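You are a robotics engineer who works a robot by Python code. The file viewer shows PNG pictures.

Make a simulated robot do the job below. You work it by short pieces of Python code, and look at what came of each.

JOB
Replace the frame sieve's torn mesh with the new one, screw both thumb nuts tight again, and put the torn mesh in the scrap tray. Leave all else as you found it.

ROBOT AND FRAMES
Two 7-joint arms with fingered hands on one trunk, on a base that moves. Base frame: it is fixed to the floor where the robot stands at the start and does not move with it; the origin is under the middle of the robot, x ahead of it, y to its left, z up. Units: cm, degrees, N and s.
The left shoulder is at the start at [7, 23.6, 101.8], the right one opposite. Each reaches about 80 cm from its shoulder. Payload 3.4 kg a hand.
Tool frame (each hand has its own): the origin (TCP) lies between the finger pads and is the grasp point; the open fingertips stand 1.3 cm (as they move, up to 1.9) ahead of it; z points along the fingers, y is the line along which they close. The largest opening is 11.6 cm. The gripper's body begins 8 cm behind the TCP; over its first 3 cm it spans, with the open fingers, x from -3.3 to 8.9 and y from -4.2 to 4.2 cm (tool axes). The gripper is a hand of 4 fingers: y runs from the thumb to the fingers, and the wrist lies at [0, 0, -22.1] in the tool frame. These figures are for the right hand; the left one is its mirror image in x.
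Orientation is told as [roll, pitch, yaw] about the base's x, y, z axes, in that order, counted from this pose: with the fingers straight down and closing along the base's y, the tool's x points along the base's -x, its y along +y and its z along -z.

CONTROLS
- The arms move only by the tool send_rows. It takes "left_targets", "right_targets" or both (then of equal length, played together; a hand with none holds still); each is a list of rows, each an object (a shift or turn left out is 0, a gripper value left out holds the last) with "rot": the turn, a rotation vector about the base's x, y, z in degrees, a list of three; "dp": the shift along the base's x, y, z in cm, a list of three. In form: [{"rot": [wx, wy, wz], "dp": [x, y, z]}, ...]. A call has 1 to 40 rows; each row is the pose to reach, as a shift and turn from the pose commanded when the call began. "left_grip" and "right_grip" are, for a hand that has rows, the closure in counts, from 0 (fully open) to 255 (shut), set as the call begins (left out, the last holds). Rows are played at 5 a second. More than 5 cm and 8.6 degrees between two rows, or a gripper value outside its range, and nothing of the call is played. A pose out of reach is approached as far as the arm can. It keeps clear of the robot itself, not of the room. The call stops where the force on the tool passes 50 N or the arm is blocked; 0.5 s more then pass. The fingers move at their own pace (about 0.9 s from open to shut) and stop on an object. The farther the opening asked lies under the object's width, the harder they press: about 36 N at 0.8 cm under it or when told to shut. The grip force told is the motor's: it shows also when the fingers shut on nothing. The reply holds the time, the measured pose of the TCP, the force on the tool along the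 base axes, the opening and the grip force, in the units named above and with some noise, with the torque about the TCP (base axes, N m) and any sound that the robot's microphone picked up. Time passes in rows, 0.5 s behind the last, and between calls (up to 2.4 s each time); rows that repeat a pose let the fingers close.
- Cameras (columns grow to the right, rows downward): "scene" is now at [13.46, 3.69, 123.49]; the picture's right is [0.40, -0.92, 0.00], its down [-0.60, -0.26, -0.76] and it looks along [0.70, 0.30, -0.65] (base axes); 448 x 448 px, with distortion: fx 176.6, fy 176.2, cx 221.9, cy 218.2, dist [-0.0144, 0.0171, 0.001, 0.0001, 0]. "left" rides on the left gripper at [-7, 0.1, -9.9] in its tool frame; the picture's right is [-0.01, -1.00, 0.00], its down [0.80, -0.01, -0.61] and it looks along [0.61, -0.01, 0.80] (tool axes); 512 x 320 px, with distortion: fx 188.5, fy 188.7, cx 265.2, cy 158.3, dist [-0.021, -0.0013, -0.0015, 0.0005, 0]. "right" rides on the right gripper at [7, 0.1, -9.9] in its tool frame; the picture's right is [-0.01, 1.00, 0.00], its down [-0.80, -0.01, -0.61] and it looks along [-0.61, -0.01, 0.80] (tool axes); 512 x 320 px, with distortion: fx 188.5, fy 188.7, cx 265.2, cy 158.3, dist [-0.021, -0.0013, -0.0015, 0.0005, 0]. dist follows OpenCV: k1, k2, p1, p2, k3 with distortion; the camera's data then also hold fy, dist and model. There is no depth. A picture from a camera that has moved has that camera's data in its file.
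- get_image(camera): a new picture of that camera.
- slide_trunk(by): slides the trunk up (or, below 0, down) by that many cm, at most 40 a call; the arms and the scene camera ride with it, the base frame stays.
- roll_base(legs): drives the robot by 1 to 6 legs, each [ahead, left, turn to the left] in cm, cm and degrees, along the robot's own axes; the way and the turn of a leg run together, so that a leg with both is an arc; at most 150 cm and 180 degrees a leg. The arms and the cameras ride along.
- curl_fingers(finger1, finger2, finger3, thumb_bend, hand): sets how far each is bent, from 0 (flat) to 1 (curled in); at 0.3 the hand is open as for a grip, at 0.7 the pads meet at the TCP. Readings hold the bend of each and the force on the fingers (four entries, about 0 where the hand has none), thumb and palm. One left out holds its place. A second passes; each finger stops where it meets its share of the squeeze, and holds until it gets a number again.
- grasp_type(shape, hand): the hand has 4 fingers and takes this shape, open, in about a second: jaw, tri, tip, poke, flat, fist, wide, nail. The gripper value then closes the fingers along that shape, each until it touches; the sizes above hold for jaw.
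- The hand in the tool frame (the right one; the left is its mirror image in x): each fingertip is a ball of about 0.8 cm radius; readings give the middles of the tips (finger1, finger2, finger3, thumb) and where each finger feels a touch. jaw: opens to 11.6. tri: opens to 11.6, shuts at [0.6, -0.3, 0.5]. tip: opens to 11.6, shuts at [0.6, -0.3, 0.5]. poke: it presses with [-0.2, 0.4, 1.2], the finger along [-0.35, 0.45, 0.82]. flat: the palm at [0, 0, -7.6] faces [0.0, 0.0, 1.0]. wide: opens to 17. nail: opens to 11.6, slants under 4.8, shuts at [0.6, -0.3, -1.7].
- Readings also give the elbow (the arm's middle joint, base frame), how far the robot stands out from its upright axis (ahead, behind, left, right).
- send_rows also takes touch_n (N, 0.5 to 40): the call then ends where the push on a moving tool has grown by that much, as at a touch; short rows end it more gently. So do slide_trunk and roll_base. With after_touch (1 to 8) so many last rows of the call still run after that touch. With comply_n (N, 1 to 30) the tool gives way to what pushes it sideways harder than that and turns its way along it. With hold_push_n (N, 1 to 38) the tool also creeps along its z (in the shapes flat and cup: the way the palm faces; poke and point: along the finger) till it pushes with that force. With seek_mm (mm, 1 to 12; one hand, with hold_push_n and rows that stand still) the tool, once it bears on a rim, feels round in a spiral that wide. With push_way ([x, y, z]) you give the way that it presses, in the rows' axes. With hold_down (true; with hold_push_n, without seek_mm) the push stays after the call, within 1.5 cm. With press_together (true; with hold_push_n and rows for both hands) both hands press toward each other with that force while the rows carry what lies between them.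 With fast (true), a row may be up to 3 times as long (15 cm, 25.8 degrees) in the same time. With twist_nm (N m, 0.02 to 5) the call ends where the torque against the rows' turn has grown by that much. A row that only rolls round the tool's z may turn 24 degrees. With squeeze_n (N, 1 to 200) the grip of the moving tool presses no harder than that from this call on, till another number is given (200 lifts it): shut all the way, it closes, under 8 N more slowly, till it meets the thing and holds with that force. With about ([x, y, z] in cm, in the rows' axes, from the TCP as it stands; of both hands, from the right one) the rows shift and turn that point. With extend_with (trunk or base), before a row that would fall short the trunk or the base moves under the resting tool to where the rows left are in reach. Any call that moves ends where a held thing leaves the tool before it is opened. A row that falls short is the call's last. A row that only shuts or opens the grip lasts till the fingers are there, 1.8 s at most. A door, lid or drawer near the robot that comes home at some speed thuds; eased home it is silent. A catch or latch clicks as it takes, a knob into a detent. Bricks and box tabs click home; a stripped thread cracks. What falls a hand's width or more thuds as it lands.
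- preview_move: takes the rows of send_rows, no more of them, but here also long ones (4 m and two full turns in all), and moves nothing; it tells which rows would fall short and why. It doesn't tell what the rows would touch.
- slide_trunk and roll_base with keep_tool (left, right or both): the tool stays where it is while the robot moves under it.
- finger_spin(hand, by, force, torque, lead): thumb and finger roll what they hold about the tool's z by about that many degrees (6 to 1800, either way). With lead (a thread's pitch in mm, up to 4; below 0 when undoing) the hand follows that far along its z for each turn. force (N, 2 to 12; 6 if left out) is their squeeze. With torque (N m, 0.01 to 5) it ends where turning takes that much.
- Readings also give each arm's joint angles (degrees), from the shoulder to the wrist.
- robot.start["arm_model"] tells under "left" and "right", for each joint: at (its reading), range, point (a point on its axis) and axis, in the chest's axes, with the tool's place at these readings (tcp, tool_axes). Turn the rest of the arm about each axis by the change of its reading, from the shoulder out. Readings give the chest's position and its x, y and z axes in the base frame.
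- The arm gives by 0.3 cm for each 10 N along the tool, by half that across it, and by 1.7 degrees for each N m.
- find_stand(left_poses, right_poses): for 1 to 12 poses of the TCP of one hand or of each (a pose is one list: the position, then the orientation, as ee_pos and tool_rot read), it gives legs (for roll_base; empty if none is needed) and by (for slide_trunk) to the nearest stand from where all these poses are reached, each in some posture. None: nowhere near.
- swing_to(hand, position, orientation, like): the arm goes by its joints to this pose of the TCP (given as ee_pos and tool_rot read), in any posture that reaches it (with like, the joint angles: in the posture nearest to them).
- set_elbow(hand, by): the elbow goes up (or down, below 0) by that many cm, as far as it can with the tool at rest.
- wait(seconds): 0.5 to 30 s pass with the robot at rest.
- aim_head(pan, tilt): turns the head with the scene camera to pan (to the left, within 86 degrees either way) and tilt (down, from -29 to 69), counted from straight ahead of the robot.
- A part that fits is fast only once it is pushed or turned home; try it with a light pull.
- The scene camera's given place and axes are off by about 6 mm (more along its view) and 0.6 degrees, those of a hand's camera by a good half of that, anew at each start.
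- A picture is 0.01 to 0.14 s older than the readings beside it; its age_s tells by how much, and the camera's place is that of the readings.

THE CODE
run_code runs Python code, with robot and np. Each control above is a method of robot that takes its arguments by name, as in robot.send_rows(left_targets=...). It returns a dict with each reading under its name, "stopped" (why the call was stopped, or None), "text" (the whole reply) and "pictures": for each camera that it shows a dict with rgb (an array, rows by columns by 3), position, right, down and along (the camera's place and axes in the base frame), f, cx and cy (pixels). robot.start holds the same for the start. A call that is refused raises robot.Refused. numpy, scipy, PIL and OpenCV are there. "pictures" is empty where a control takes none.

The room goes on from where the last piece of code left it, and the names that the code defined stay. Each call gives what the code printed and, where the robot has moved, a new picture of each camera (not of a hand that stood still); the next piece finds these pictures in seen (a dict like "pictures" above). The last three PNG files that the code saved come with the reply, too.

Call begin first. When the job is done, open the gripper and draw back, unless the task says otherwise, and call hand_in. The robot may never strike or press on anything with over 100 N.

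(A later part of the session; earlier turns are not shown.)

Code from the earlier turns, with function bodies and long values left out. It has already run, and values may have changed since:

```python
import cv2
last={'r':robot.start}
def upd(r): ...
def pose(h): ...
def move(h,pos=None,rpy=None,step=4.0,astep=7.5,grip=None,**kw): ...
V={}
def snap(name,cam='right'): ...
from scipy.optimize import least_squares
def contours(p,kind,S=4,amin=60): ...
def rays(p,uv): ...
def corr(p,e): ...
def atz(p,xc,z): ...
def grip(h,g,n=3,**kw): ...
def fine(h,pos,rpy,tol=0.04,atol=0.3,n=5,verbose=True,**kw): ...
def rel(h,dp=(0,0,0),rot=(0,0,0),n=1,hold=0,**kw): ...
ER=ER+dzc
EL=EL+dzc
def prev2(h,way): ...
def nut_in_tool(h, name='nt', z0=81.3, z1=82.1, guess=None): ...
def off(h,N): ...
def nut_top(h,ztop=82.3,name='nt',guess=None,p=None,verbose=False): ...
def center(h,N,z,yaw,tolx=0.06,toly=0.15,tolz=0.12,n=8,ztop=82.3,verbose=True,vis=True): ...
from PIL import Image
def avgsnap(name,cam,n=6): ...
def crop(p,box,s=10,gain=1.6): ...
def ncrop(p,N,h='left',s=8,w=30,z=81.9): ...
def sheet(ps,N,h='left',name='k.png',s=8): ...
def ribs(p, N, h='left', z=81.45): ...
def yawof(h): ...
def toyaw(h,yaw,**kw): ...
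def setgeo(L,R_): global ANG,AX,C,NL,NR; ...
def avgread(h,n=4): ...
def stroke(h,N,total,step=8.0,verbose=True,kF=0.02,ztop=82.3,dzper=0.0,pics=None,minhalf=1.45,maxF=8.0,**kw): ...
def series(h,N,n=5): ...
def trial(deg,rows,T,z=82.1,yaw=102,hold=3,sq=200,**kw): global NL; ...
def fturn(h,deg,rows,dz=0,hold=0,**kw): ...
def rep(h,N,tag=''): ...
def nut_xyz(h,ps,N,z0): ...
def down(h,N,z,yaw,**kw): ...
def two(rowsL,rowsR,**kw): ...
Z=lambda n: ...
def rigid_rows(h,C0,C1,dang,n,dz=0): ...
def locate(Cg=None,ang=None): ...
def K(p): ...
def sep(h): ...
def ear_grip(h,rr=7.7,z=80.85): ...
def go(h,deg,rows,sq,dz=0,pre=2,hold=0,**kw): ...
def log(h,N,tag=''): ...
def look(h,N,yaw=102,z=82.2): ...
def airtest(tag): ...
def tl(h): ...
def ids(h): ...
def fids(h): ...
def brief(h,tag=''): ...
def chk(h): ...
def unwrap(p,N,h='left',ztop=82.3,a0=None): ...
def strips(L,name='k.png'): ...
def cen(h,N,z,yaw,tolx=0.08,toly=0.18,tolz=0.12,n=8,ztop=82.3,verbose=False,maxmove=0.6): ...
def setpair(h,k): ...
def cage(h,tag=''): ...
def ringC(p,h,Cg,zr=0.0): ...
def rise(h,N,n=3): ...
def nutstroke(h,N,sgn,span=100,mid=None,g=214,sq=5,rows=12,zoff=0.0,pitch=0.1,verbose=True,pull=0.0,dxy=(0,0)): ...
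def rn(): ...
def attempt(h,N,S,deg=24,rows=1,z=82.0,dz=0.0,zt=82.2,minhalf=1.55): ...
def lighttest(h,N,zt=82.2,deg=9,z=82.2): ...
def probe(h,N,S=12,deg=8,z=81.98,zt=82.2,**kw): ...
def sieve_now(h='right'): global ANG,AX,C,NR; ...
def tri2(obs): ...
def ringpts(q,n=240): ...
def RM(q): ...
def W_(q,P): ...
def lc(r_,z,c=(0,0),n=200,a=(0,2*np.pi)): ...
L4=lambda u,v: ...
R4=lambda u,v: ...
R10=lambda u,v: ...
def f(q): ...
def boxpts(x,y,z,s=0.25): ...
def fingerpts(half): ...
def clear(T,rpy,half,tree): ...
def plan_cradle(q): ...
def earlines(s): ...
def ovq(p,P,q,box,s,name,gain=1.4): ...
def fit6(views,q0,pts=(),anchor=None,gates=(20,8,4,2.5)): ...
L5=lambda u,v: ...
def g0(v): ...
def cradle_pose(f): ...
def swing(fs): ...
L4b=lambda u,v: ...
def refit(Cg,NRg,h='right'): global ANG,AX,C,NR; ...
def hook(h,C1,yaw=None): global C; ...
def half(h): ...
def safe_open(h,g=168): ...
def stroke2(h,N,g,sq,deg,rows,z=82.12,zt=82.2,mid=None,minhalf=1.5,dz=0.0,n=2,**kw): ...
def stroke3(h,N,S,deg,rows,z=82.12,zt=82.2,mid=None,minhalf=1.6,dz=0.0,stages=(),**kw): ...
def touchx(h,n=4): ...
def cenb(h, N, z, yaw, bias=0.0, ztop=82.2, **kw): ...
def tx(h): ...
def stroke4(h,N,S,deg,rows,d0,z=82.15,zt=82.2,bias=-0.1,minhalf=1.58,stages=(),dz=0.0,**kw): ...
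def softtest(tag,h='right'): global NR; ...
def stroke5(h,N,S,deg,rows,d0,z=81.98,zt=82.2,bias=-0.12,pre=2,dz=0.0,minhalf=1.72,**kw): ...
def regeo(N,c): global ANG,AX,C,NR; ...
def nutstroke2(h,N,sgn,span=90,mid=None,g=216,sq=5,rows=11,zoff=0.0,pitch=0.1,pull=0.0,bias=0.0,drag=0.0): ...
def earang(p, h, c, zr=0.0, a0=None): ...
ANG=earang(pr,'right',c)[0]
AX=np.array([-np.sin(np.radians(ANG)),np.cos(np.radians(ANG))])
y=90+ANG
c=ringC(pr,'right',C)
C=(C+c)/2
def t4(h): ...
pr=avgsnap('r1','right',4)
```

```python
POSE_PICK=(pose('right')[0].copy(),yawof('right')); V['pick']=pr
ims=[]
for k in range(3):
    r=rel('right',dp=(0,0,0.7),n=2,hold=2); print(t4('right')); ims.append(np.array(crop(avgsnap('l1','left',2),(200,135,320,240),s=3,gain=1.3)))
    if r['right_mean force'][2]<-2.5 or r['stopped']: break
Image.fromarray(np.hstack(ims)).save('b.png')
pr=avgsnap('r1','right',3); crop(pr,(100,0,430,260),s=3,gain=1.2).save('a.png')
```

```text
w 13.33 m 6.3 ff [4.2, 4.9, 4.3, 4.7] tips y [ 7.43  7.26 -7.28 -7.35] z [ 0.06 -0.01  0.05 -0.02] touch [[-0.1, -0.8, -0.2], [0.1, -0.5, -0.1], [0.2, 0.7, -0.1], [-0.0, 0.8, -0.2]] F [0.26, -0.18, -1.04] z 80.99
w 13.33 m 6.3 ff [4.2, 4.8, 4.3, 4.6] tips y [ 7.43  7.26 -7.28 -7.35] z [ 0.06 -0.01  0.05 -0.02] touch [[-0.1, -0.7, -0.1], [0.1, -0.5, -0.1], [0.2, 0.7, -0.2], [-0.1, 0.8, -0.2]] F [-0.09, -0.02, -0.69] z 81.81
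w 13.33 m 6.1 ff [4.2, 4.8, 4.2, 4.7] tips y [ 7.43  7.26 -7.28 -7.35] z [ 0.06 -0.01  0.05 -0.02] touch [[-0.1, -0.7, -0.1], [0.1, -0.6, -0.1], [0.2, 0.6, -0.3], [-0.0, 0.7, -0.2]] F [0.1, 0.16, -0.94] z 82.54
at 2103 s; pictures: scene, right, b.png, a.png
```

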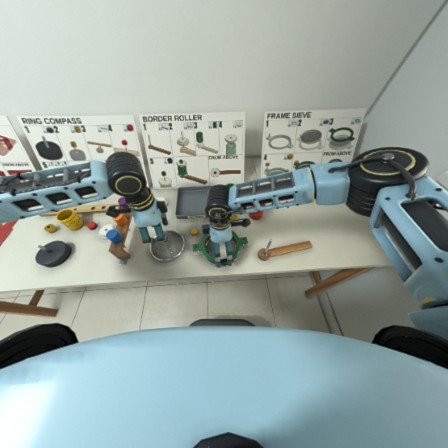

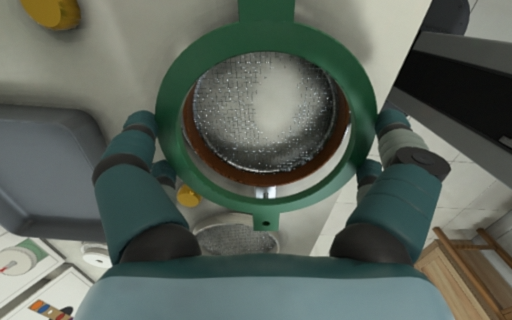

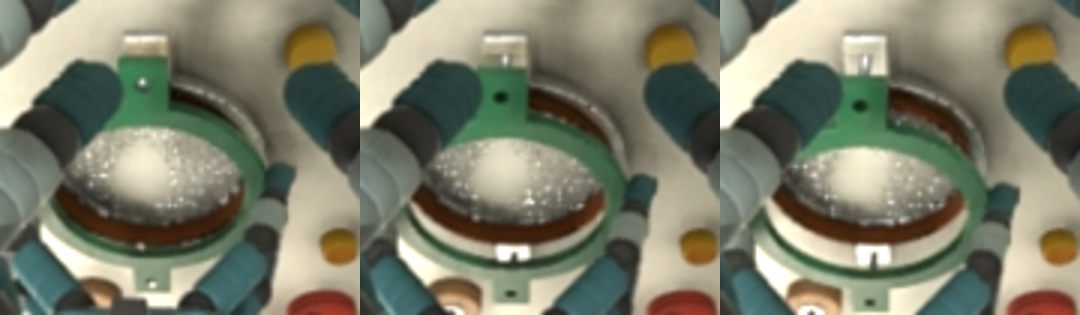

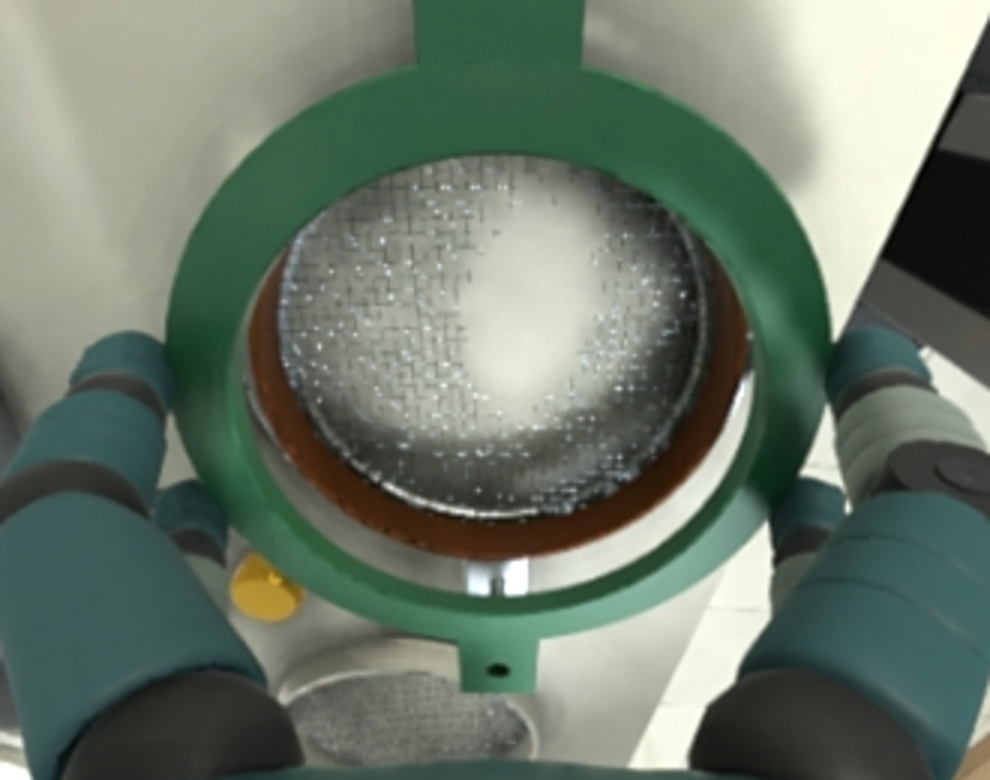

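```python
r=move('right',[C[0]+3,C[1],92.5],[0,0,y],step=1.5); print(t4('right'))
print(prev2('right',[([74,12,92.5],[0,0,y]),([78,-6,92.5],[0,0,y]),([78,-6,80.5],[0,0,y])]))
r=move('right',[74,12,92.5],[0,0,y],step=2); r=move('right',[78,-6,92.5],[0,0,y],step=2); print(t4('right'))
crop(avgsnap('r1','right',2),(0,0,512,320),s=2,gain=1.2).save('a.png')
```

```text
w 13.37 m 6.8 ff [4.0, 4.9, 4.3, 4.6] tips y [ 7.43  7.26 -7.28 -7.35] z [ 0.06 -0.01  0.05 -0.02] touch [[-0.1, -0.7, -0.2], [0.0, -0.6, -0.1], [0.2, 0.5, -0.2], [-0.1, 0.7, -0.2]] F [0.0, -0.2, -0.7] z 92.41
every row is in reach
right fingertips at the last pose, as now bent (base frame): [[71.0, -9.1, 80.6], [70.5, -5.3, 80.6], [84.9, -2.9, 80.7], [85.5, -6.6, 80.6]]
w 13.14 m 6.3 ff [4.3, 4.7, 3.5, 5.5] tips y [ 7.25  7.26 -7.43 -7.25] z [-0.01  0.08 -0.08 -0.04] touch [[-0.0, -0.7, 0.0], [0.1, -0.7, -0.0], [0.2, 0.7, 0.0], [-0.0, 0.6, -0.1]] F [-0.1, 0.5, -0.6] z 92.48
at 2111 s; pictures: scene, right, a.png
```

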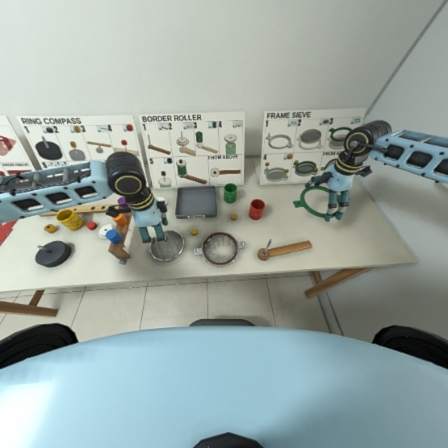

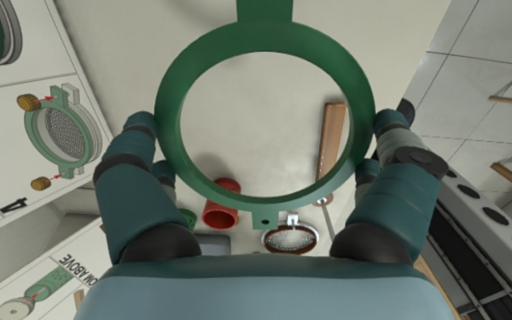

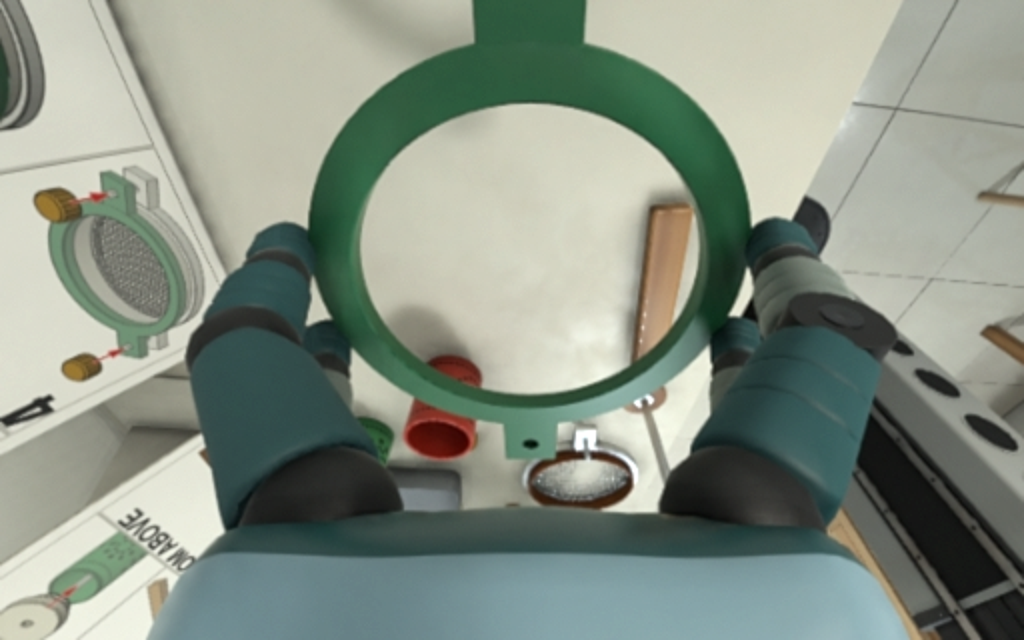

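```python
r=move('right',[80,-6,84],[0,0,y],step=2); r=move('right',[80,-6,79.7],[0,0,y],step=1,touch_n=3); print(t4('right'))
setpair('left',0); yl=90+ANG
move('left',[C[0],C[1]+2,93],[0,0,yl],step=3)
r=upd(robot.grasp_type(shape='wide',hand='left')); grip('left',45,n=2,squeeze_n=4); print(tl('left'))
move('left',[C[0],C[1]+1,86],[0,0,yl],step=2)
pl=avgsnap('h1','left',5); crop(pl,(130,10,400,250),s=4,gain=1.2).save('a.png')
crop(avgsnap('ss','scene',4),(130,180,290,280),s=6,gain=1.0).save('b.png')
```

```text
w 13.19 m 6.0 ff [4.0, 4.8, 3.5, 5.3] tips y [ 7.25  7.28 -7.27 -7.27] z [-0.01 -0.07  0.    0.03] touch [[-0.3, -0.6, -0.1], [0.1, -0.7, -0.0], [0.2, 0.6, -0.1], [0.0, 0.5, -0.0]] F [0.1, 0.2, -1.7] z 79.71
w 13.98 m 0.0 bend [0.18, 0.17, 0.18, 0.31] tips [[-1.9, 7.7, -0.1], [1.9, 7.8, -0.2], [1.8, -7.8, -0.3], [-2.0, -7.8, -0.3]] t 2119.2
at 2120 s; pictures: scene, right, left, a.png, b.png
```

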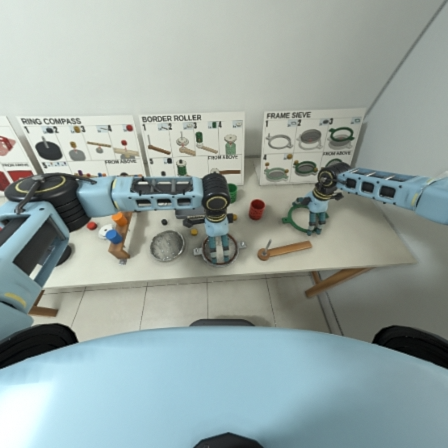

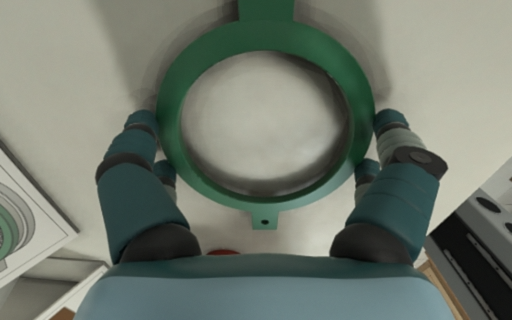

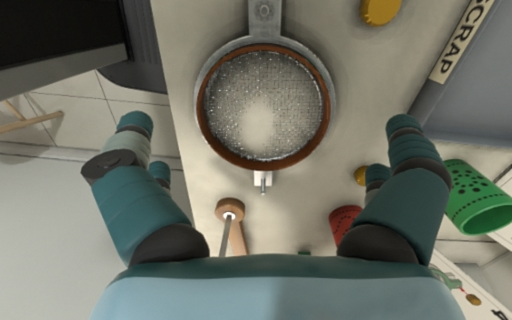

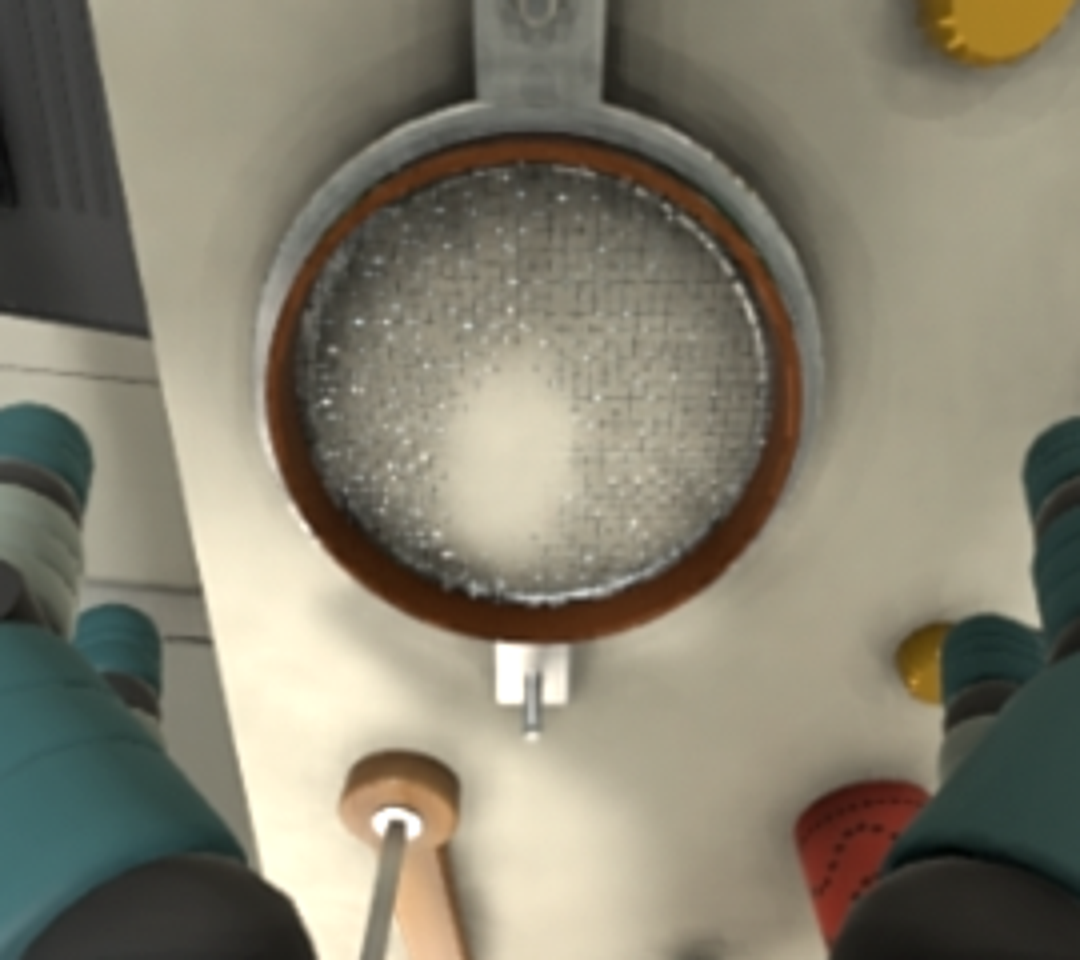

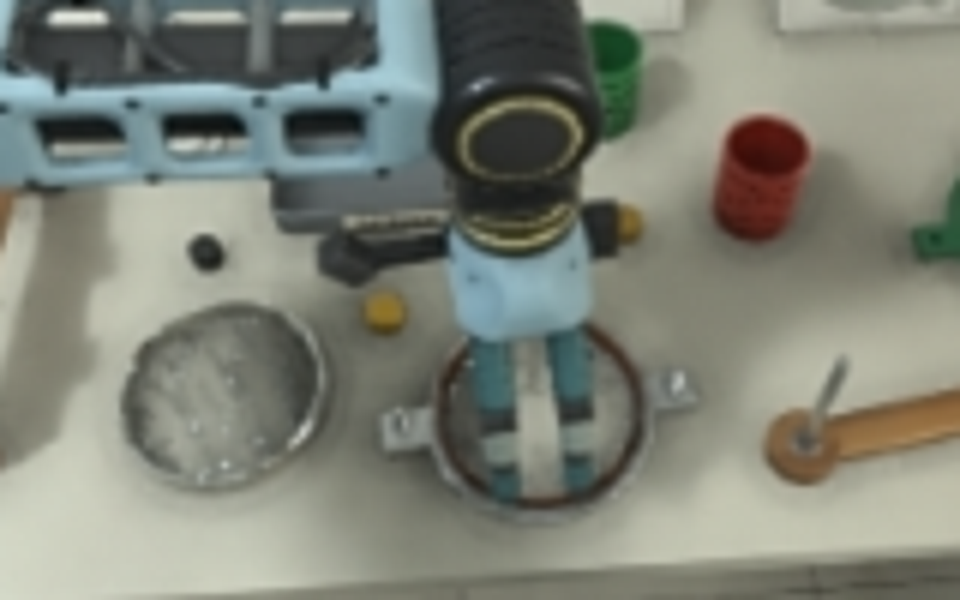

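```python
def browncont(p,S=4):
    im=cv2.resize(p['rgb'].astype(np.float32),None,fx=S,fy=S,interpolation=cv2.INTER_CUBIC); Rr,G,B=im[...,0],im[...,1],im[...,2]; s=Rr+G+B+1
    m=((Rr-G)/s>0.13)&((Rr-B)/s>0.2)&(G>B)
    cs,hh=cv2.findContours(m.astype(np.uint8),cv2.RETR_EXTERNAL,cv2.CHAIN_APPROX_NONE); c=max(cs,key=cv2.contourArea)
    return (c[:,0,:]+0.5)/S-0.5
move('left',[C[0],C[1],82.3],[0,0,yl],step=1,touch_n=3); avgsnap('h2','left',5)
move('left',[C[0]+1,C[1]-4,88],[0,0,yl],step=2); avgsnap('h3','left',5)
VW=[corr(V[k],EL) for k in ('h1','h2','h3')]; BC=[browncont(V[k])[::6] for k in ('h1','h2','h3')]
for q_,b in zip(VW,BC):
    for zt in (79.7,80.0):
        P=atz(q_,rays(q_,b),zt); far=(P-C)@AX<2.5
        s=least_squares(lambda v:np.linalg.norm(P[far]-v[:2],axis=1)-v[2],[*C,6.0],loss='soft_l1',f_scale=0.05); print(zt,s.x.round(2),np.median(np.abs(s.fun)).round(3),q_['position'].round(1))
crop(V['h2'],(130,0,400,250),s=4,gain=1.2).save('a.png'); crop(V['h3'],(130,0,400,250),s=4,gain=1.2).save('b.png')
```

```text
79.7 [66.77 28.37  6.26] 0.009 [65.6 36.5 96.3]
80.0 [66.75 28.52  6.14] 0.009 [65.6 36.5 96.3]
79.7 [66.64 28.32  6.39] 0.009 [65.3 35.6 92.8]
80.0 [66.61 28.49  6.24] 0.009 [65.3 35.6 92.8]
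79.7 [66.54 28.3   5.98] 0.303 [66.1 31.4 98.5]
80.0 [66.54 28.35  5.88] 0.299 [66.1 31.4 98.5]
at 2124 s; pictures: scene, left, a.png, b.png
```

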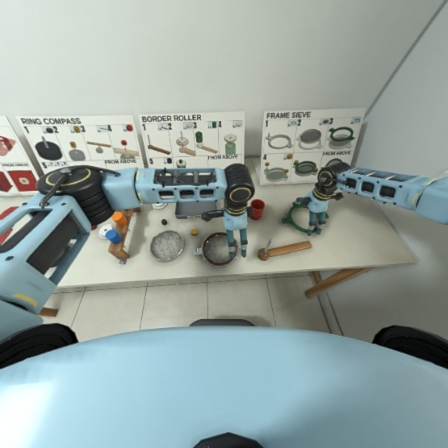

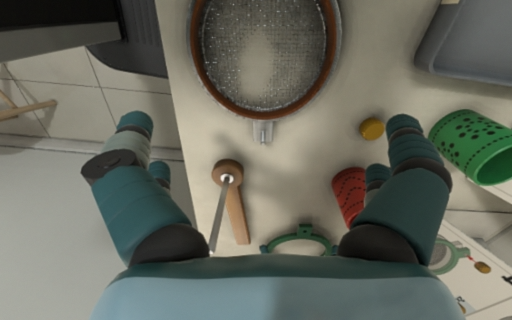

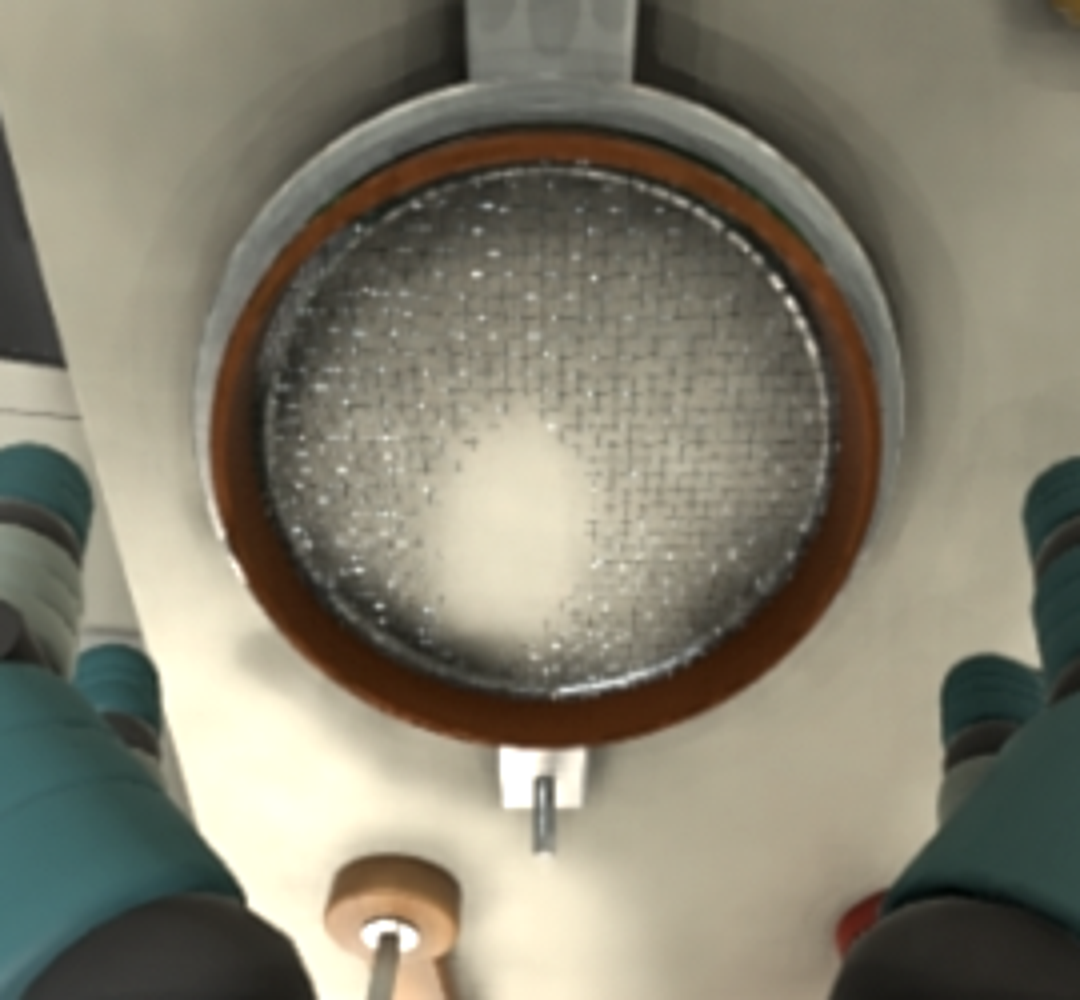

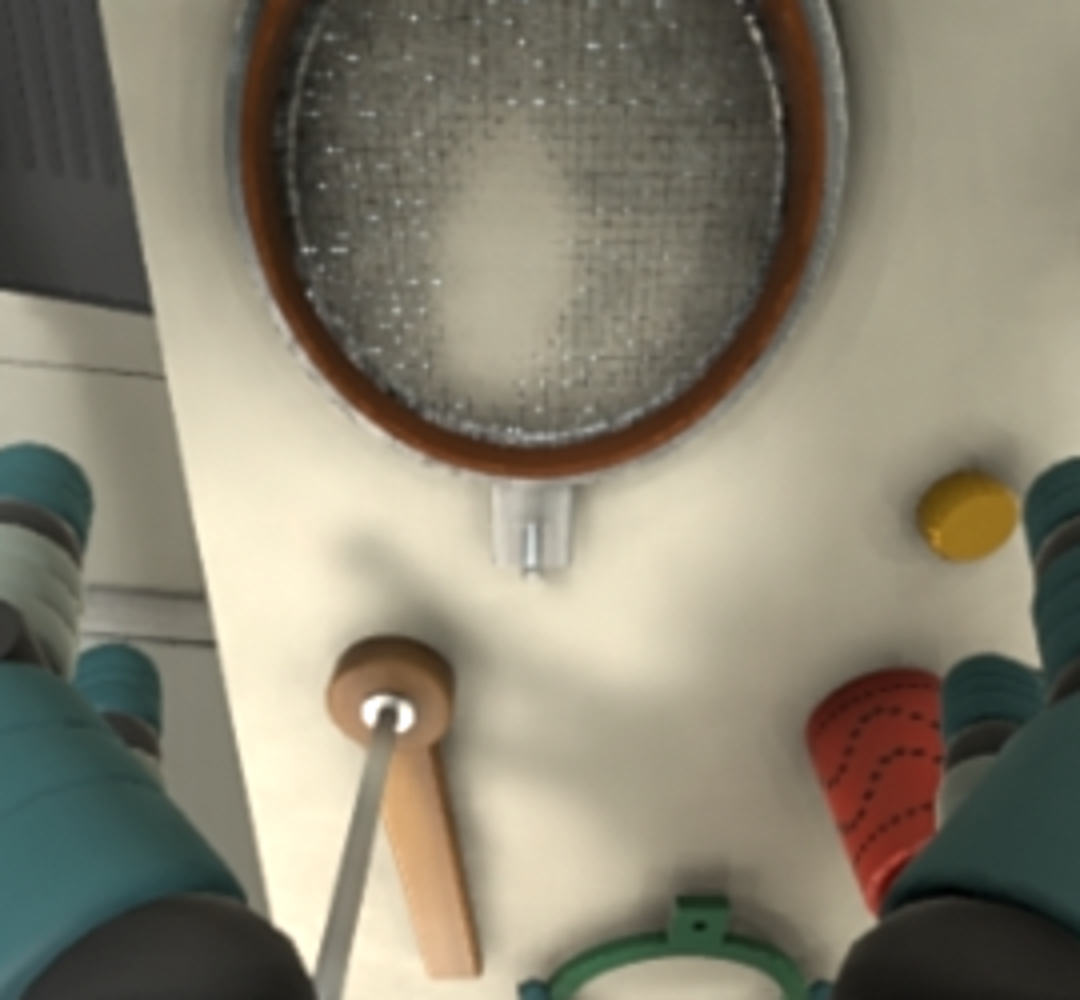

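```python
HC=np.array([66.63,28.4])
grip('left',56,n=1,squeeze_n=4)
move('left',[HC[0],HC[1],84],[0,0,yl],step=2); move('left',[HC[0],HC[1],80.3],[0,0,yl],step=0.8,touch_n=3)
fine('left',[HC[0],HC[1],80.22],[0,0,yl],tol=0.08,atol=0.4,n=4,verbose=False); print(pose('left')[0],t4('left'))
V['hoop_pre']=avgsnap('hoop_pre','left',5)
grip('left',72,n=2,squeeze_n=4); print(t4('left'))
grip('left',96,n=3,squeeze_n=4); print(t4('left'))
V['hoop_pick']=avgsnap('hoop_pick','left',5); HOOP_PICK=(pose('left')[0].copy(),yawof('left')); crop(V['hoop_pick'],(100,0,430,260),s=3,gain=1.2).save('a.png')
```

```text
[66.6  28.34 80.25] w 13.24 m 0.0 ff [0.0, 0.1, 0.0, 0.0] tips y [ 7.44  7.45 -7.44 -7.5 ] z [ 0.   -0.04 -0.02  0.04] touch None F [-0.6, 0.2, 0.1] z 80.25
w 11.8 m 0.2 ff [0.0, 0.0, 0.0, 0.0] tips y [ 6.97  6.95 -6.83 -6.84] z [0.26 0.33 0.29 0.45] touch None F [0.14, -0.06, -0.09] z 80.26
w 11.24 m 4.0 ff [4.6, 4.6, 4.3, 4.8] tips y [ 6.64  6.58 -6.48 -6.49] z [0.42 0.44 0.4  0.42] touch [[0.3, -0.6, -0.1], [-0.2, -0.5, -0.1], [-0.3, 0.5, -0.1], [0.2, 0.5, -0.1]] F [-0.14, -0.05, 0.18] z 80.29
at 2132 s; pictures: scene, right, left, a.png
```

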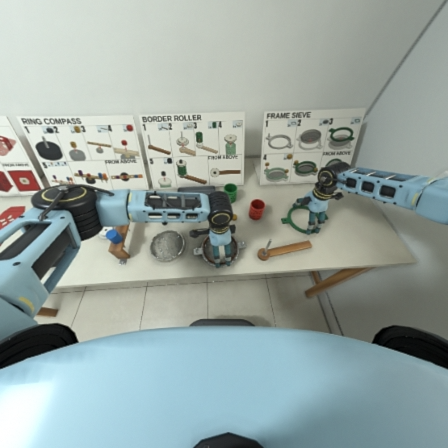

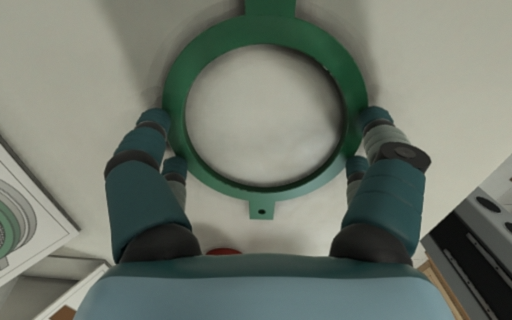

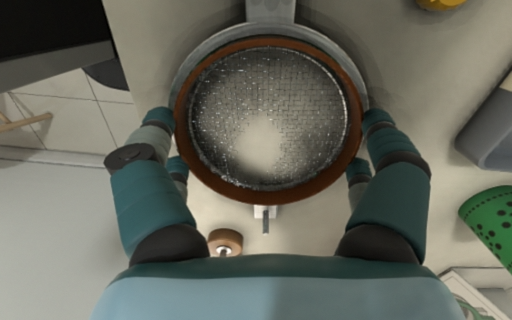

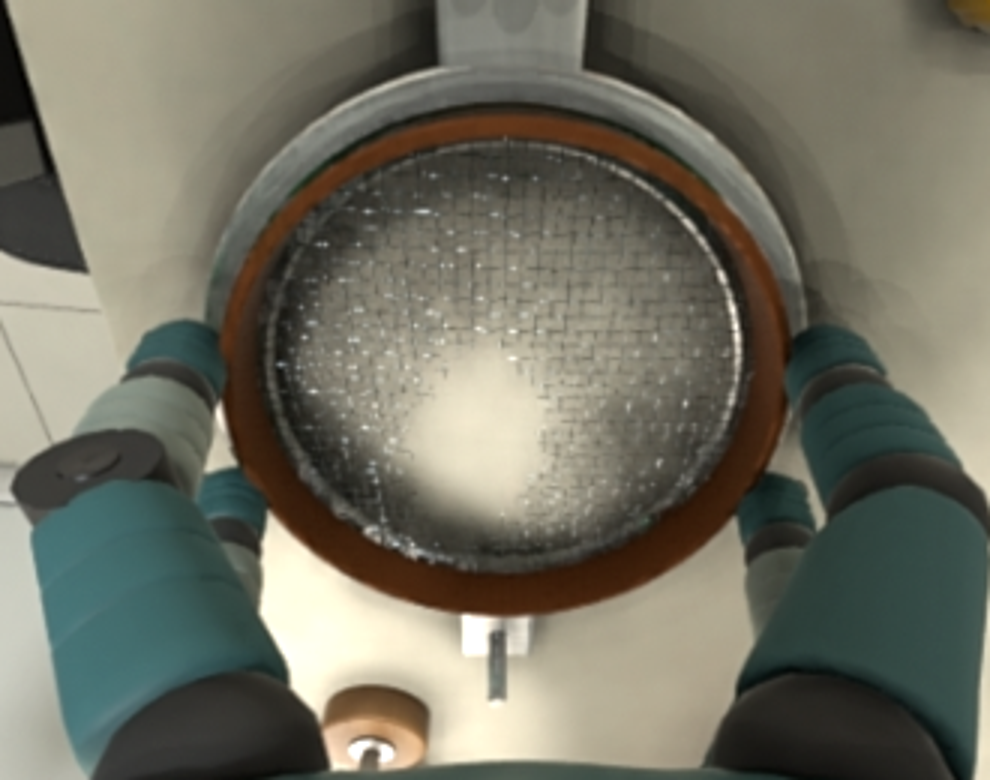

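```python
print(t4('right')); print(last['r']['text'][-700:])
pr=avgsnap('r1','right',3); crop(pr,(100,0,430,260),s=3,gain=1.3).save('a.png')
```

```text
w 11.87 m 0.8 ff [1.0, 0.4, 0.7, 0.7] tips y [ 6.6   6.66 -6.65 -6.64] z [0.39 0.3  0.45 0.38] touch [[0.0, -0.0, 0.6], [0.1, -0.2, 0.7], [0.1, 0.1, 0.7], [0.1, -0.1, 0.7]] F [-0.06, -0.09, 3.8] z 79.87
, 0.4, 0.7, 0.0, 0.7, 0.0]
right_fingertips: [[1.83, 6.6, 0.39], [-1.9, 6.66, 0.3], [-1.87, -6.65, 0.45], [1.85, -6.64, 0.38]]
right_touch: [[1.85, 6.57, 1.02], [-1.76, 6.51, 1.04], [-1.82, -6.57, 1.17], [1.92, -6.71, 1.11]]
right_joint angles: [83.8, 48.1, -112.2, 73.3, -86.4, 62.9, 15.7]
right_elbow: [53.71, -14.88, 115.51]
left joints allow a turn about the tool's z of: [80.0, -300.0]
trunk travel left (down, up): [-69.6, 24.4]
robot x, y, heading: [26.63, 26.97, 0.0]
stands out: [61.2, 26.3, 35.8, 49.3]
chest position: [27.1, 27.19, 118.91]
chest axes: [[1.0, 0.0003, -0.0025], [-0.0003, 1.0, 0.0007], [0.0025, -0.0007, 1.0]]
head pan, tilt: [0.1, 55.0]
stops so far: 2, the hardest at 88 N
at 2132 s; pictures: a.png
```

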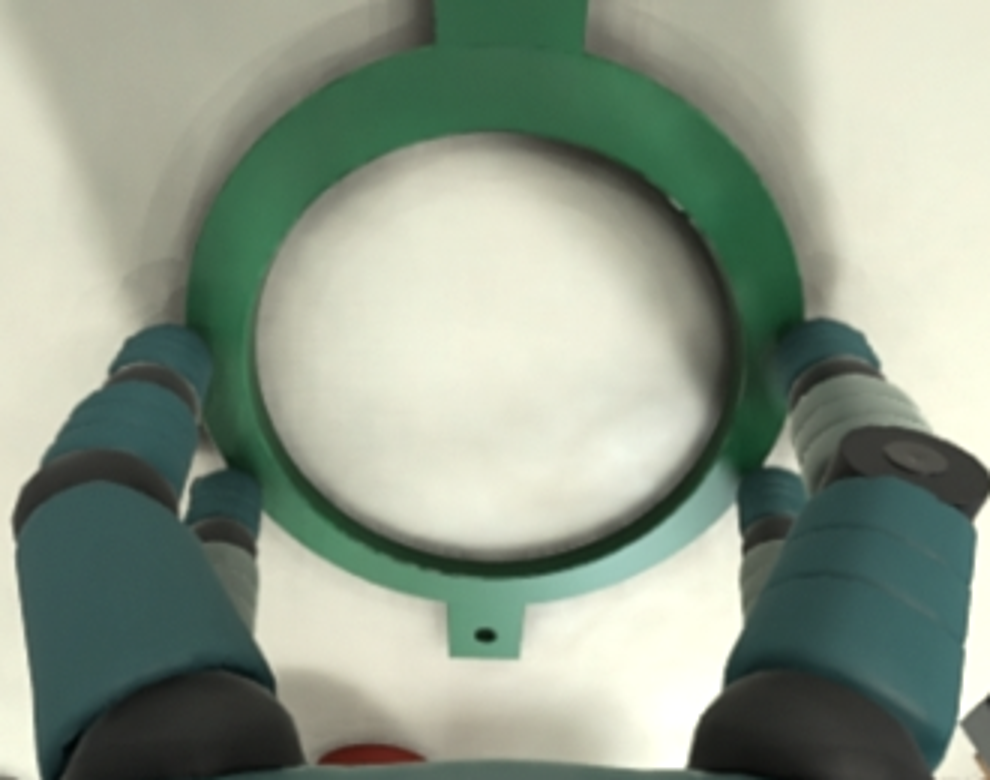

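```python
r=rel('right',dp=(0,0,3),n=2); grip('right',30,n=1,squeeze_n=6); GRING=np.array([80.,-6.])
print(t4('left'))
for yy in (135,100,45):
    print(yy); prev2('left',[([66.6,28.4,85],[0,0,yl]),([87.5,38,85],[0,0,yy]),([87.5,38,80.2],[0,0,yy])])
ps=avgsnap('ss','scene',4); crop(ps,(160,170,240,230),s=12,gain=1.0).save('a.png')
```

```text
STOP stopped in row 2 (right hand): the held thing left the tool; the commanded pose is now the measured one
w 11.08 m 4.0 ff [2.4, 2.8, 2.9, 3.1] tips y [ 6.15  6.28 -6.24 -6.19] z [0.52 0.4  0.5  0.47] touch [[0.0, -0.2, -0.1], [-0.2, -0.3, 0.1], [-0.0, 0.4, -0.1], [0.1, 0.2, -0.0]] F [0.18, -0.08, 1.88] z 80.48
135
100
45
at 2135 s; pictures: scene, right, a.png
```

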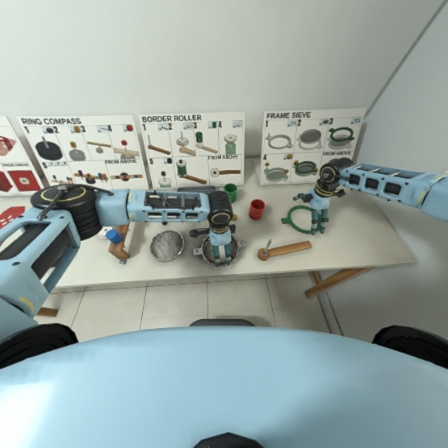

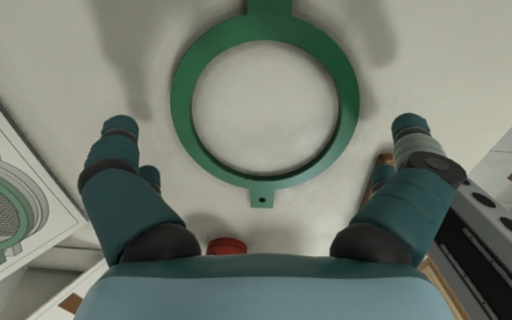

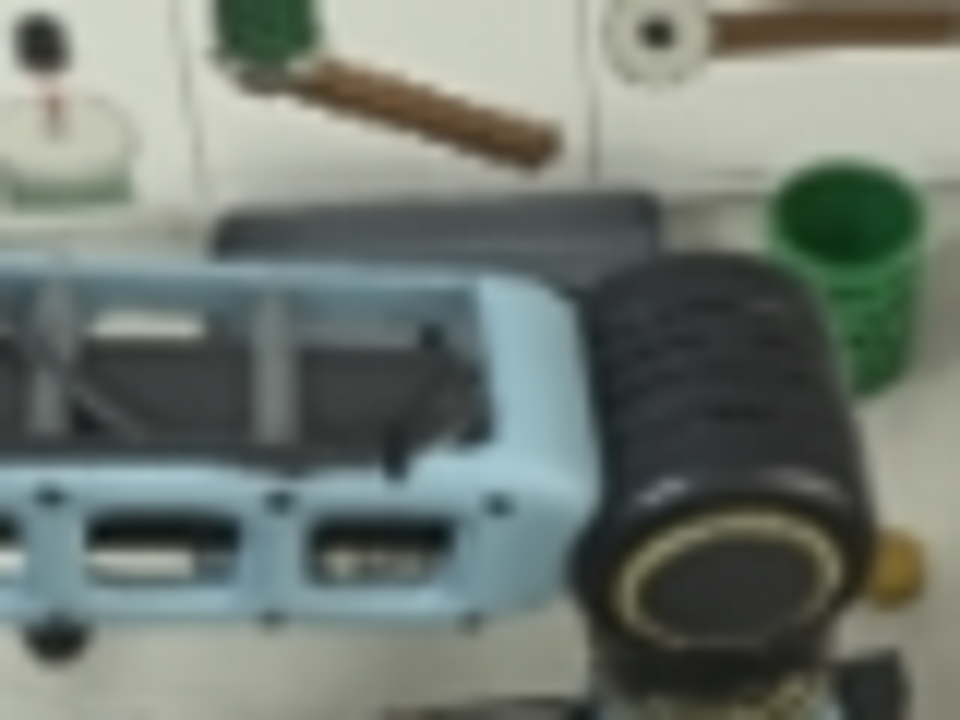

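```python
grip('left',56,n=2,squeeze_n=4); print(t4('left'))
for yy in (135,100):
    print(yy,prev2('left',[([66.6,28.4,85],[0,0,yl]),([87.5,38,85],[0,0,yy]),([87.5,38,80.2],[0,0,yy])]))
rel('left',dp=(0,0,5),n=3)
move('left',[80,36,90],[0,0,110],step=3)
pl=avgsnap('t1','left',3); crop(pl,(0,0,512,320),s=2,gain=1.2).save('a.png')
```

```text
w 13.14 m 0.0 ff [0.0, 0.0, 0.0, 0.0] tips y [ 7.47  7.35 -7.34 -7.41] z [-0.01 -0.02 -0.04 -0.06] touch None F [0.13, 0.09, 0.42] z 80.31
135 every row is in reach
left fingertips at the last pose, as now bent (base frame): [[81.0, 34.1, 80.2], [83.7, 31.5, 80.2], [94.2, 41.9, 80.2], [91.5, 44.5, 80.2]]
100 every row is in reach
left fingertips at the last pose, as now bent (base frame): [[80.0, 38.6, 80.2], [80.6, 34.9, 80.2], [95.2, 37.5, 80.2], [94.6, 41.1, 80.2]]
at 2139 s; pictures: scene, left, a.png
```

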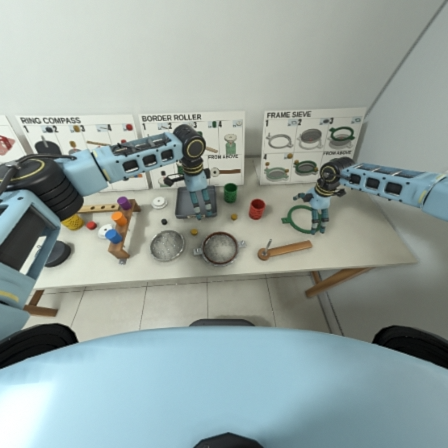

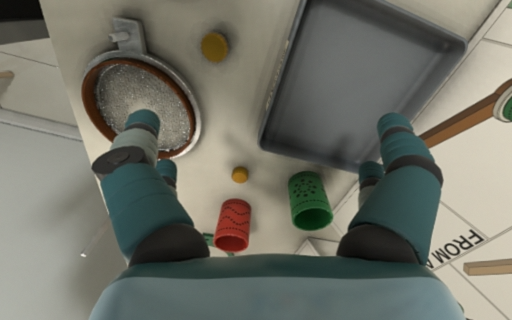

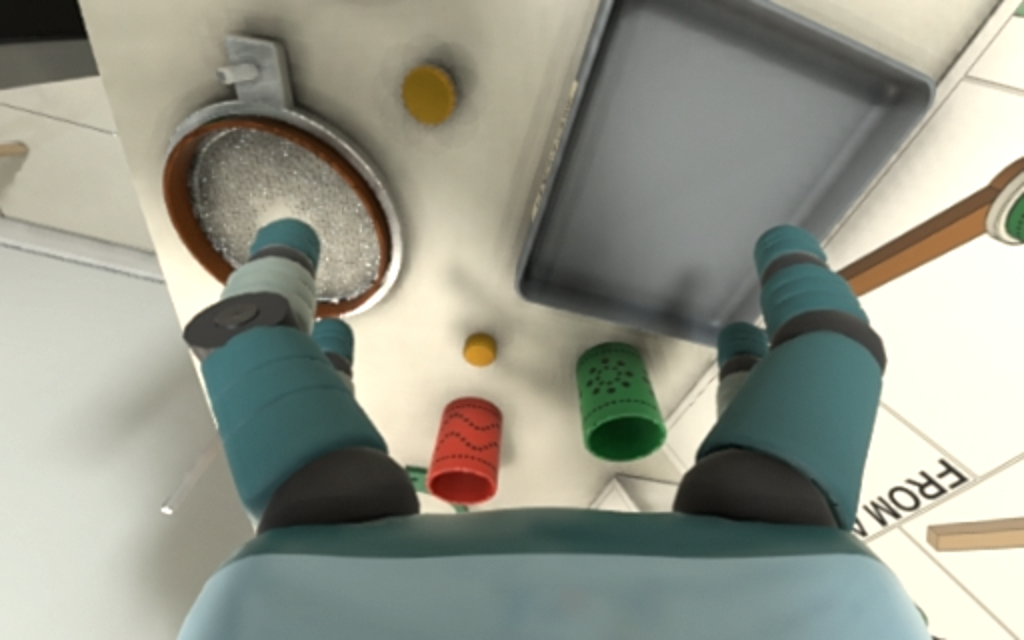

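```python
move('left',[84,43,91],[0,0,90],step=3)
pl2=avgsnap('t2','left',3); crop(pl2,(0,0,512,320),s=2,gain=1.2).save('a.png')
Q1=corr(V['t1'],EL)
for z in (80,81):
    print(z,atz(Q1,rays(Q1,np.array([(520,290),(935,88),(605,0),(715,345),(770,0)])/2.0),z))
```

```text
80 [[81.36 29.83]
 [95.77 47.72]
 [79.7  44.74]
 [96.21 30.45]
 [86.14 47.29]]
81 [[81.16 30.47]
 [94.86 47.48]
 [79.58 44.64]
 [95.28 31.05]
 [85.7  47.07]]
at 2140 s; pictures: scene, left, a.png
```

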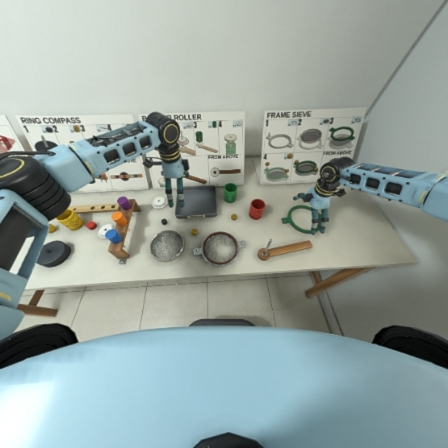

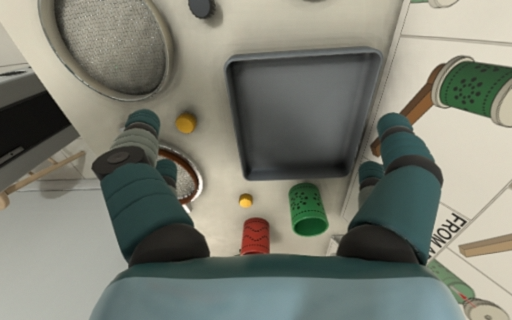

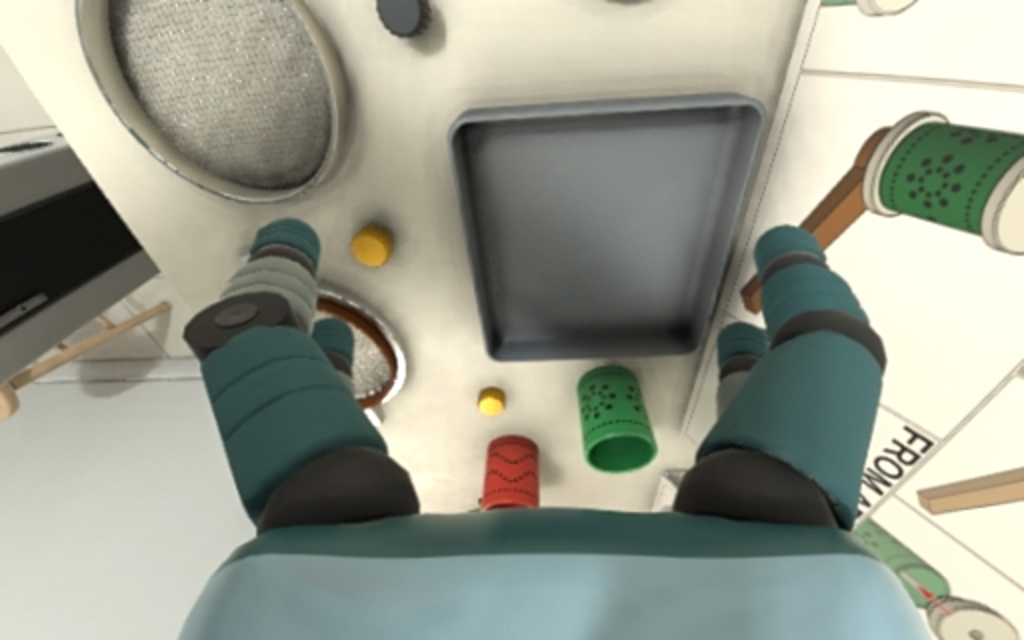

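```python
Q2=corr(V['t2'],EL)
print(tri2([(Q1,(520/2,290/2)),(Q2,(490/2,358/2))]),tri2([(Q1,(935/2,88/2)),(Q2,(762/2,98/2))]))
for z in (80,80.7):
    print(z,atz(Q2,rays(Q2,np.array([(487,360),(698,353),(768,92),(446,110)])/2.0),z).round(1).tolist())
```

```text
(array([81.08, 30.72, 81.42]), [np.float64(0.01), np.float64(0.01)]) (array([95.37, 47.67, 80.37]), [np.float64(0.07), np.float64(0.07)])
80 [[80.6, 29.1], [97.3, 30.1], [95.7, 47.9], [79.6, 46.9]]
80.7 [[80.7, 29.8], [96.8, 30.8], [95.3, 48.0], [79.7, 47.0]]
at 2140 s; pictures: none, as the robot has not moved
```

```python
TRAY=np.array([88.1,39.0])
print(prev2('left',[([88.1,39,85],[0,0,141]),([88.1,39,80.2],[0,0,141])]))
move('left',[HC[0],HC[1],86],[0,0,yl],step=3); move('left',[HC[0],HC[1],82.3],[0,0,yl],step=1.2,touch_n=3)
def hoopC(p,h,c,zt=80.05):
    q_=corr(p,EL if h=='left' else ER); P=atz(q_,rays(q_,browncont(p)[::6]),zt); d=c-q_['position'][:2]; d/=np.linalg.norm(d); far=(P-c)@d>-2.5
    s=least_squares(lambda v:np.linalg.norm(P[far]-v[:2],axis=1)-v[2],[*c,6.15],loss='soft_l1',f_scale=0.05); return s.x
v=hoopC(avgsnap('h2','left',3),'left',HC); print(v); HC=v[:2]+[0,-0.12]
move('left',[HC[0],HC[1],80.3],[0,0,yl],step=0.8,touch_n=3); fine('left',[HC[0],HC[1],80.12],[0,0,yl],tol=0.08,atol=0.4,n=4,verbose=False); print(pose('left')[0],t4('left'))
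grip('left',72,n=1,squeeze_n=4); grip('left',96,n=2,squeeze_n=4); print(t4('left'))
HOOP_PICK=(pose('left')[0].copy(),yawof('left')); V['hoop_pick']=snap('hoop_pick','left')
r=rel('left',dp=(0,0,1.5),n=4,hold=2); print(t4('left')); p1=snap('x','left')
if r['left_mean force'][2]>-1.2 and min(r['left_finger forces'][i] for i in (0,1,2,4))>1:
    r=rel('left',dp=(0,0,3),n=3); print(t4('left'))
p2=snap('x','left')
Image.fromarray(np.hstack([np.array(crop(p,(130,0,400,260),s=2,gain=1.2)) for p in (p1,p2)])).save('a.png')
```

```text
every row is in reach
left fingertips at the last pose, as now bent (base frame): [[82.0, 34.4, 80.0], [84.9, 32.0, 80.0], [94.2, 43.5, 80.1], [91.4, 45.8, 80.1]]
[66.57 28.41  6.21]
[66.55 28.29 80.17] w 13.14 m 0.0 ff [0.1, 0.0, 0.0, 0.1] tips y [ 7.47  7.35 -7.34 -7.41] z [-0.01 -0.02 -0.04 -0.06] touch None F [0.7, 0.2, 0.1] z 80.17
w 11.24 m 3.9 ff [3.1, 1.7, 3.5, 1.9] tips y [ 6.19  6.19 -6.25 -6.29] z [0.6  0.59 0.43 0.51] touch [[0.0, -0.3, -0.2], [-0.1, -0.3, -0.2], [-0.1, 0.4, 0.0], [0.0, 0.5, -0.1]] F [0.27, -0.19, 1.91] z 80.38
w 11.17 m 3.9 ff [3.5, 2.3, 3.5, 2.0] tips y [ 6.06  6.19 -6.25 -6.29] z [0.49 0.59 0.43 0.51] touch [[0.1, -0.2, -0.1], [-0.1, -0.3, -0.2], [-0.0, 0.3, 0.1], [-0.0, 0.5, -0.1]] F [-0.26, 0.57, -0.1] z 81.75
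w 11.17 m 4.6 ff [3.4, 2.3, 3.6, 2.1] tips y [ 6.06  6.19 -6.25 -6.29] z [0.49 0.59 0.43 0.51] touch [[0.1, -0.2, -0.0], [-0.1, -0.3, -0.1], [-0.1, 0.3, 0.1], [-0.1, 0.4, -0.1]] F [-0.1, 0.1, -0.4] z 84.51
at 2150 s; pictures: scene, left, a.png
```

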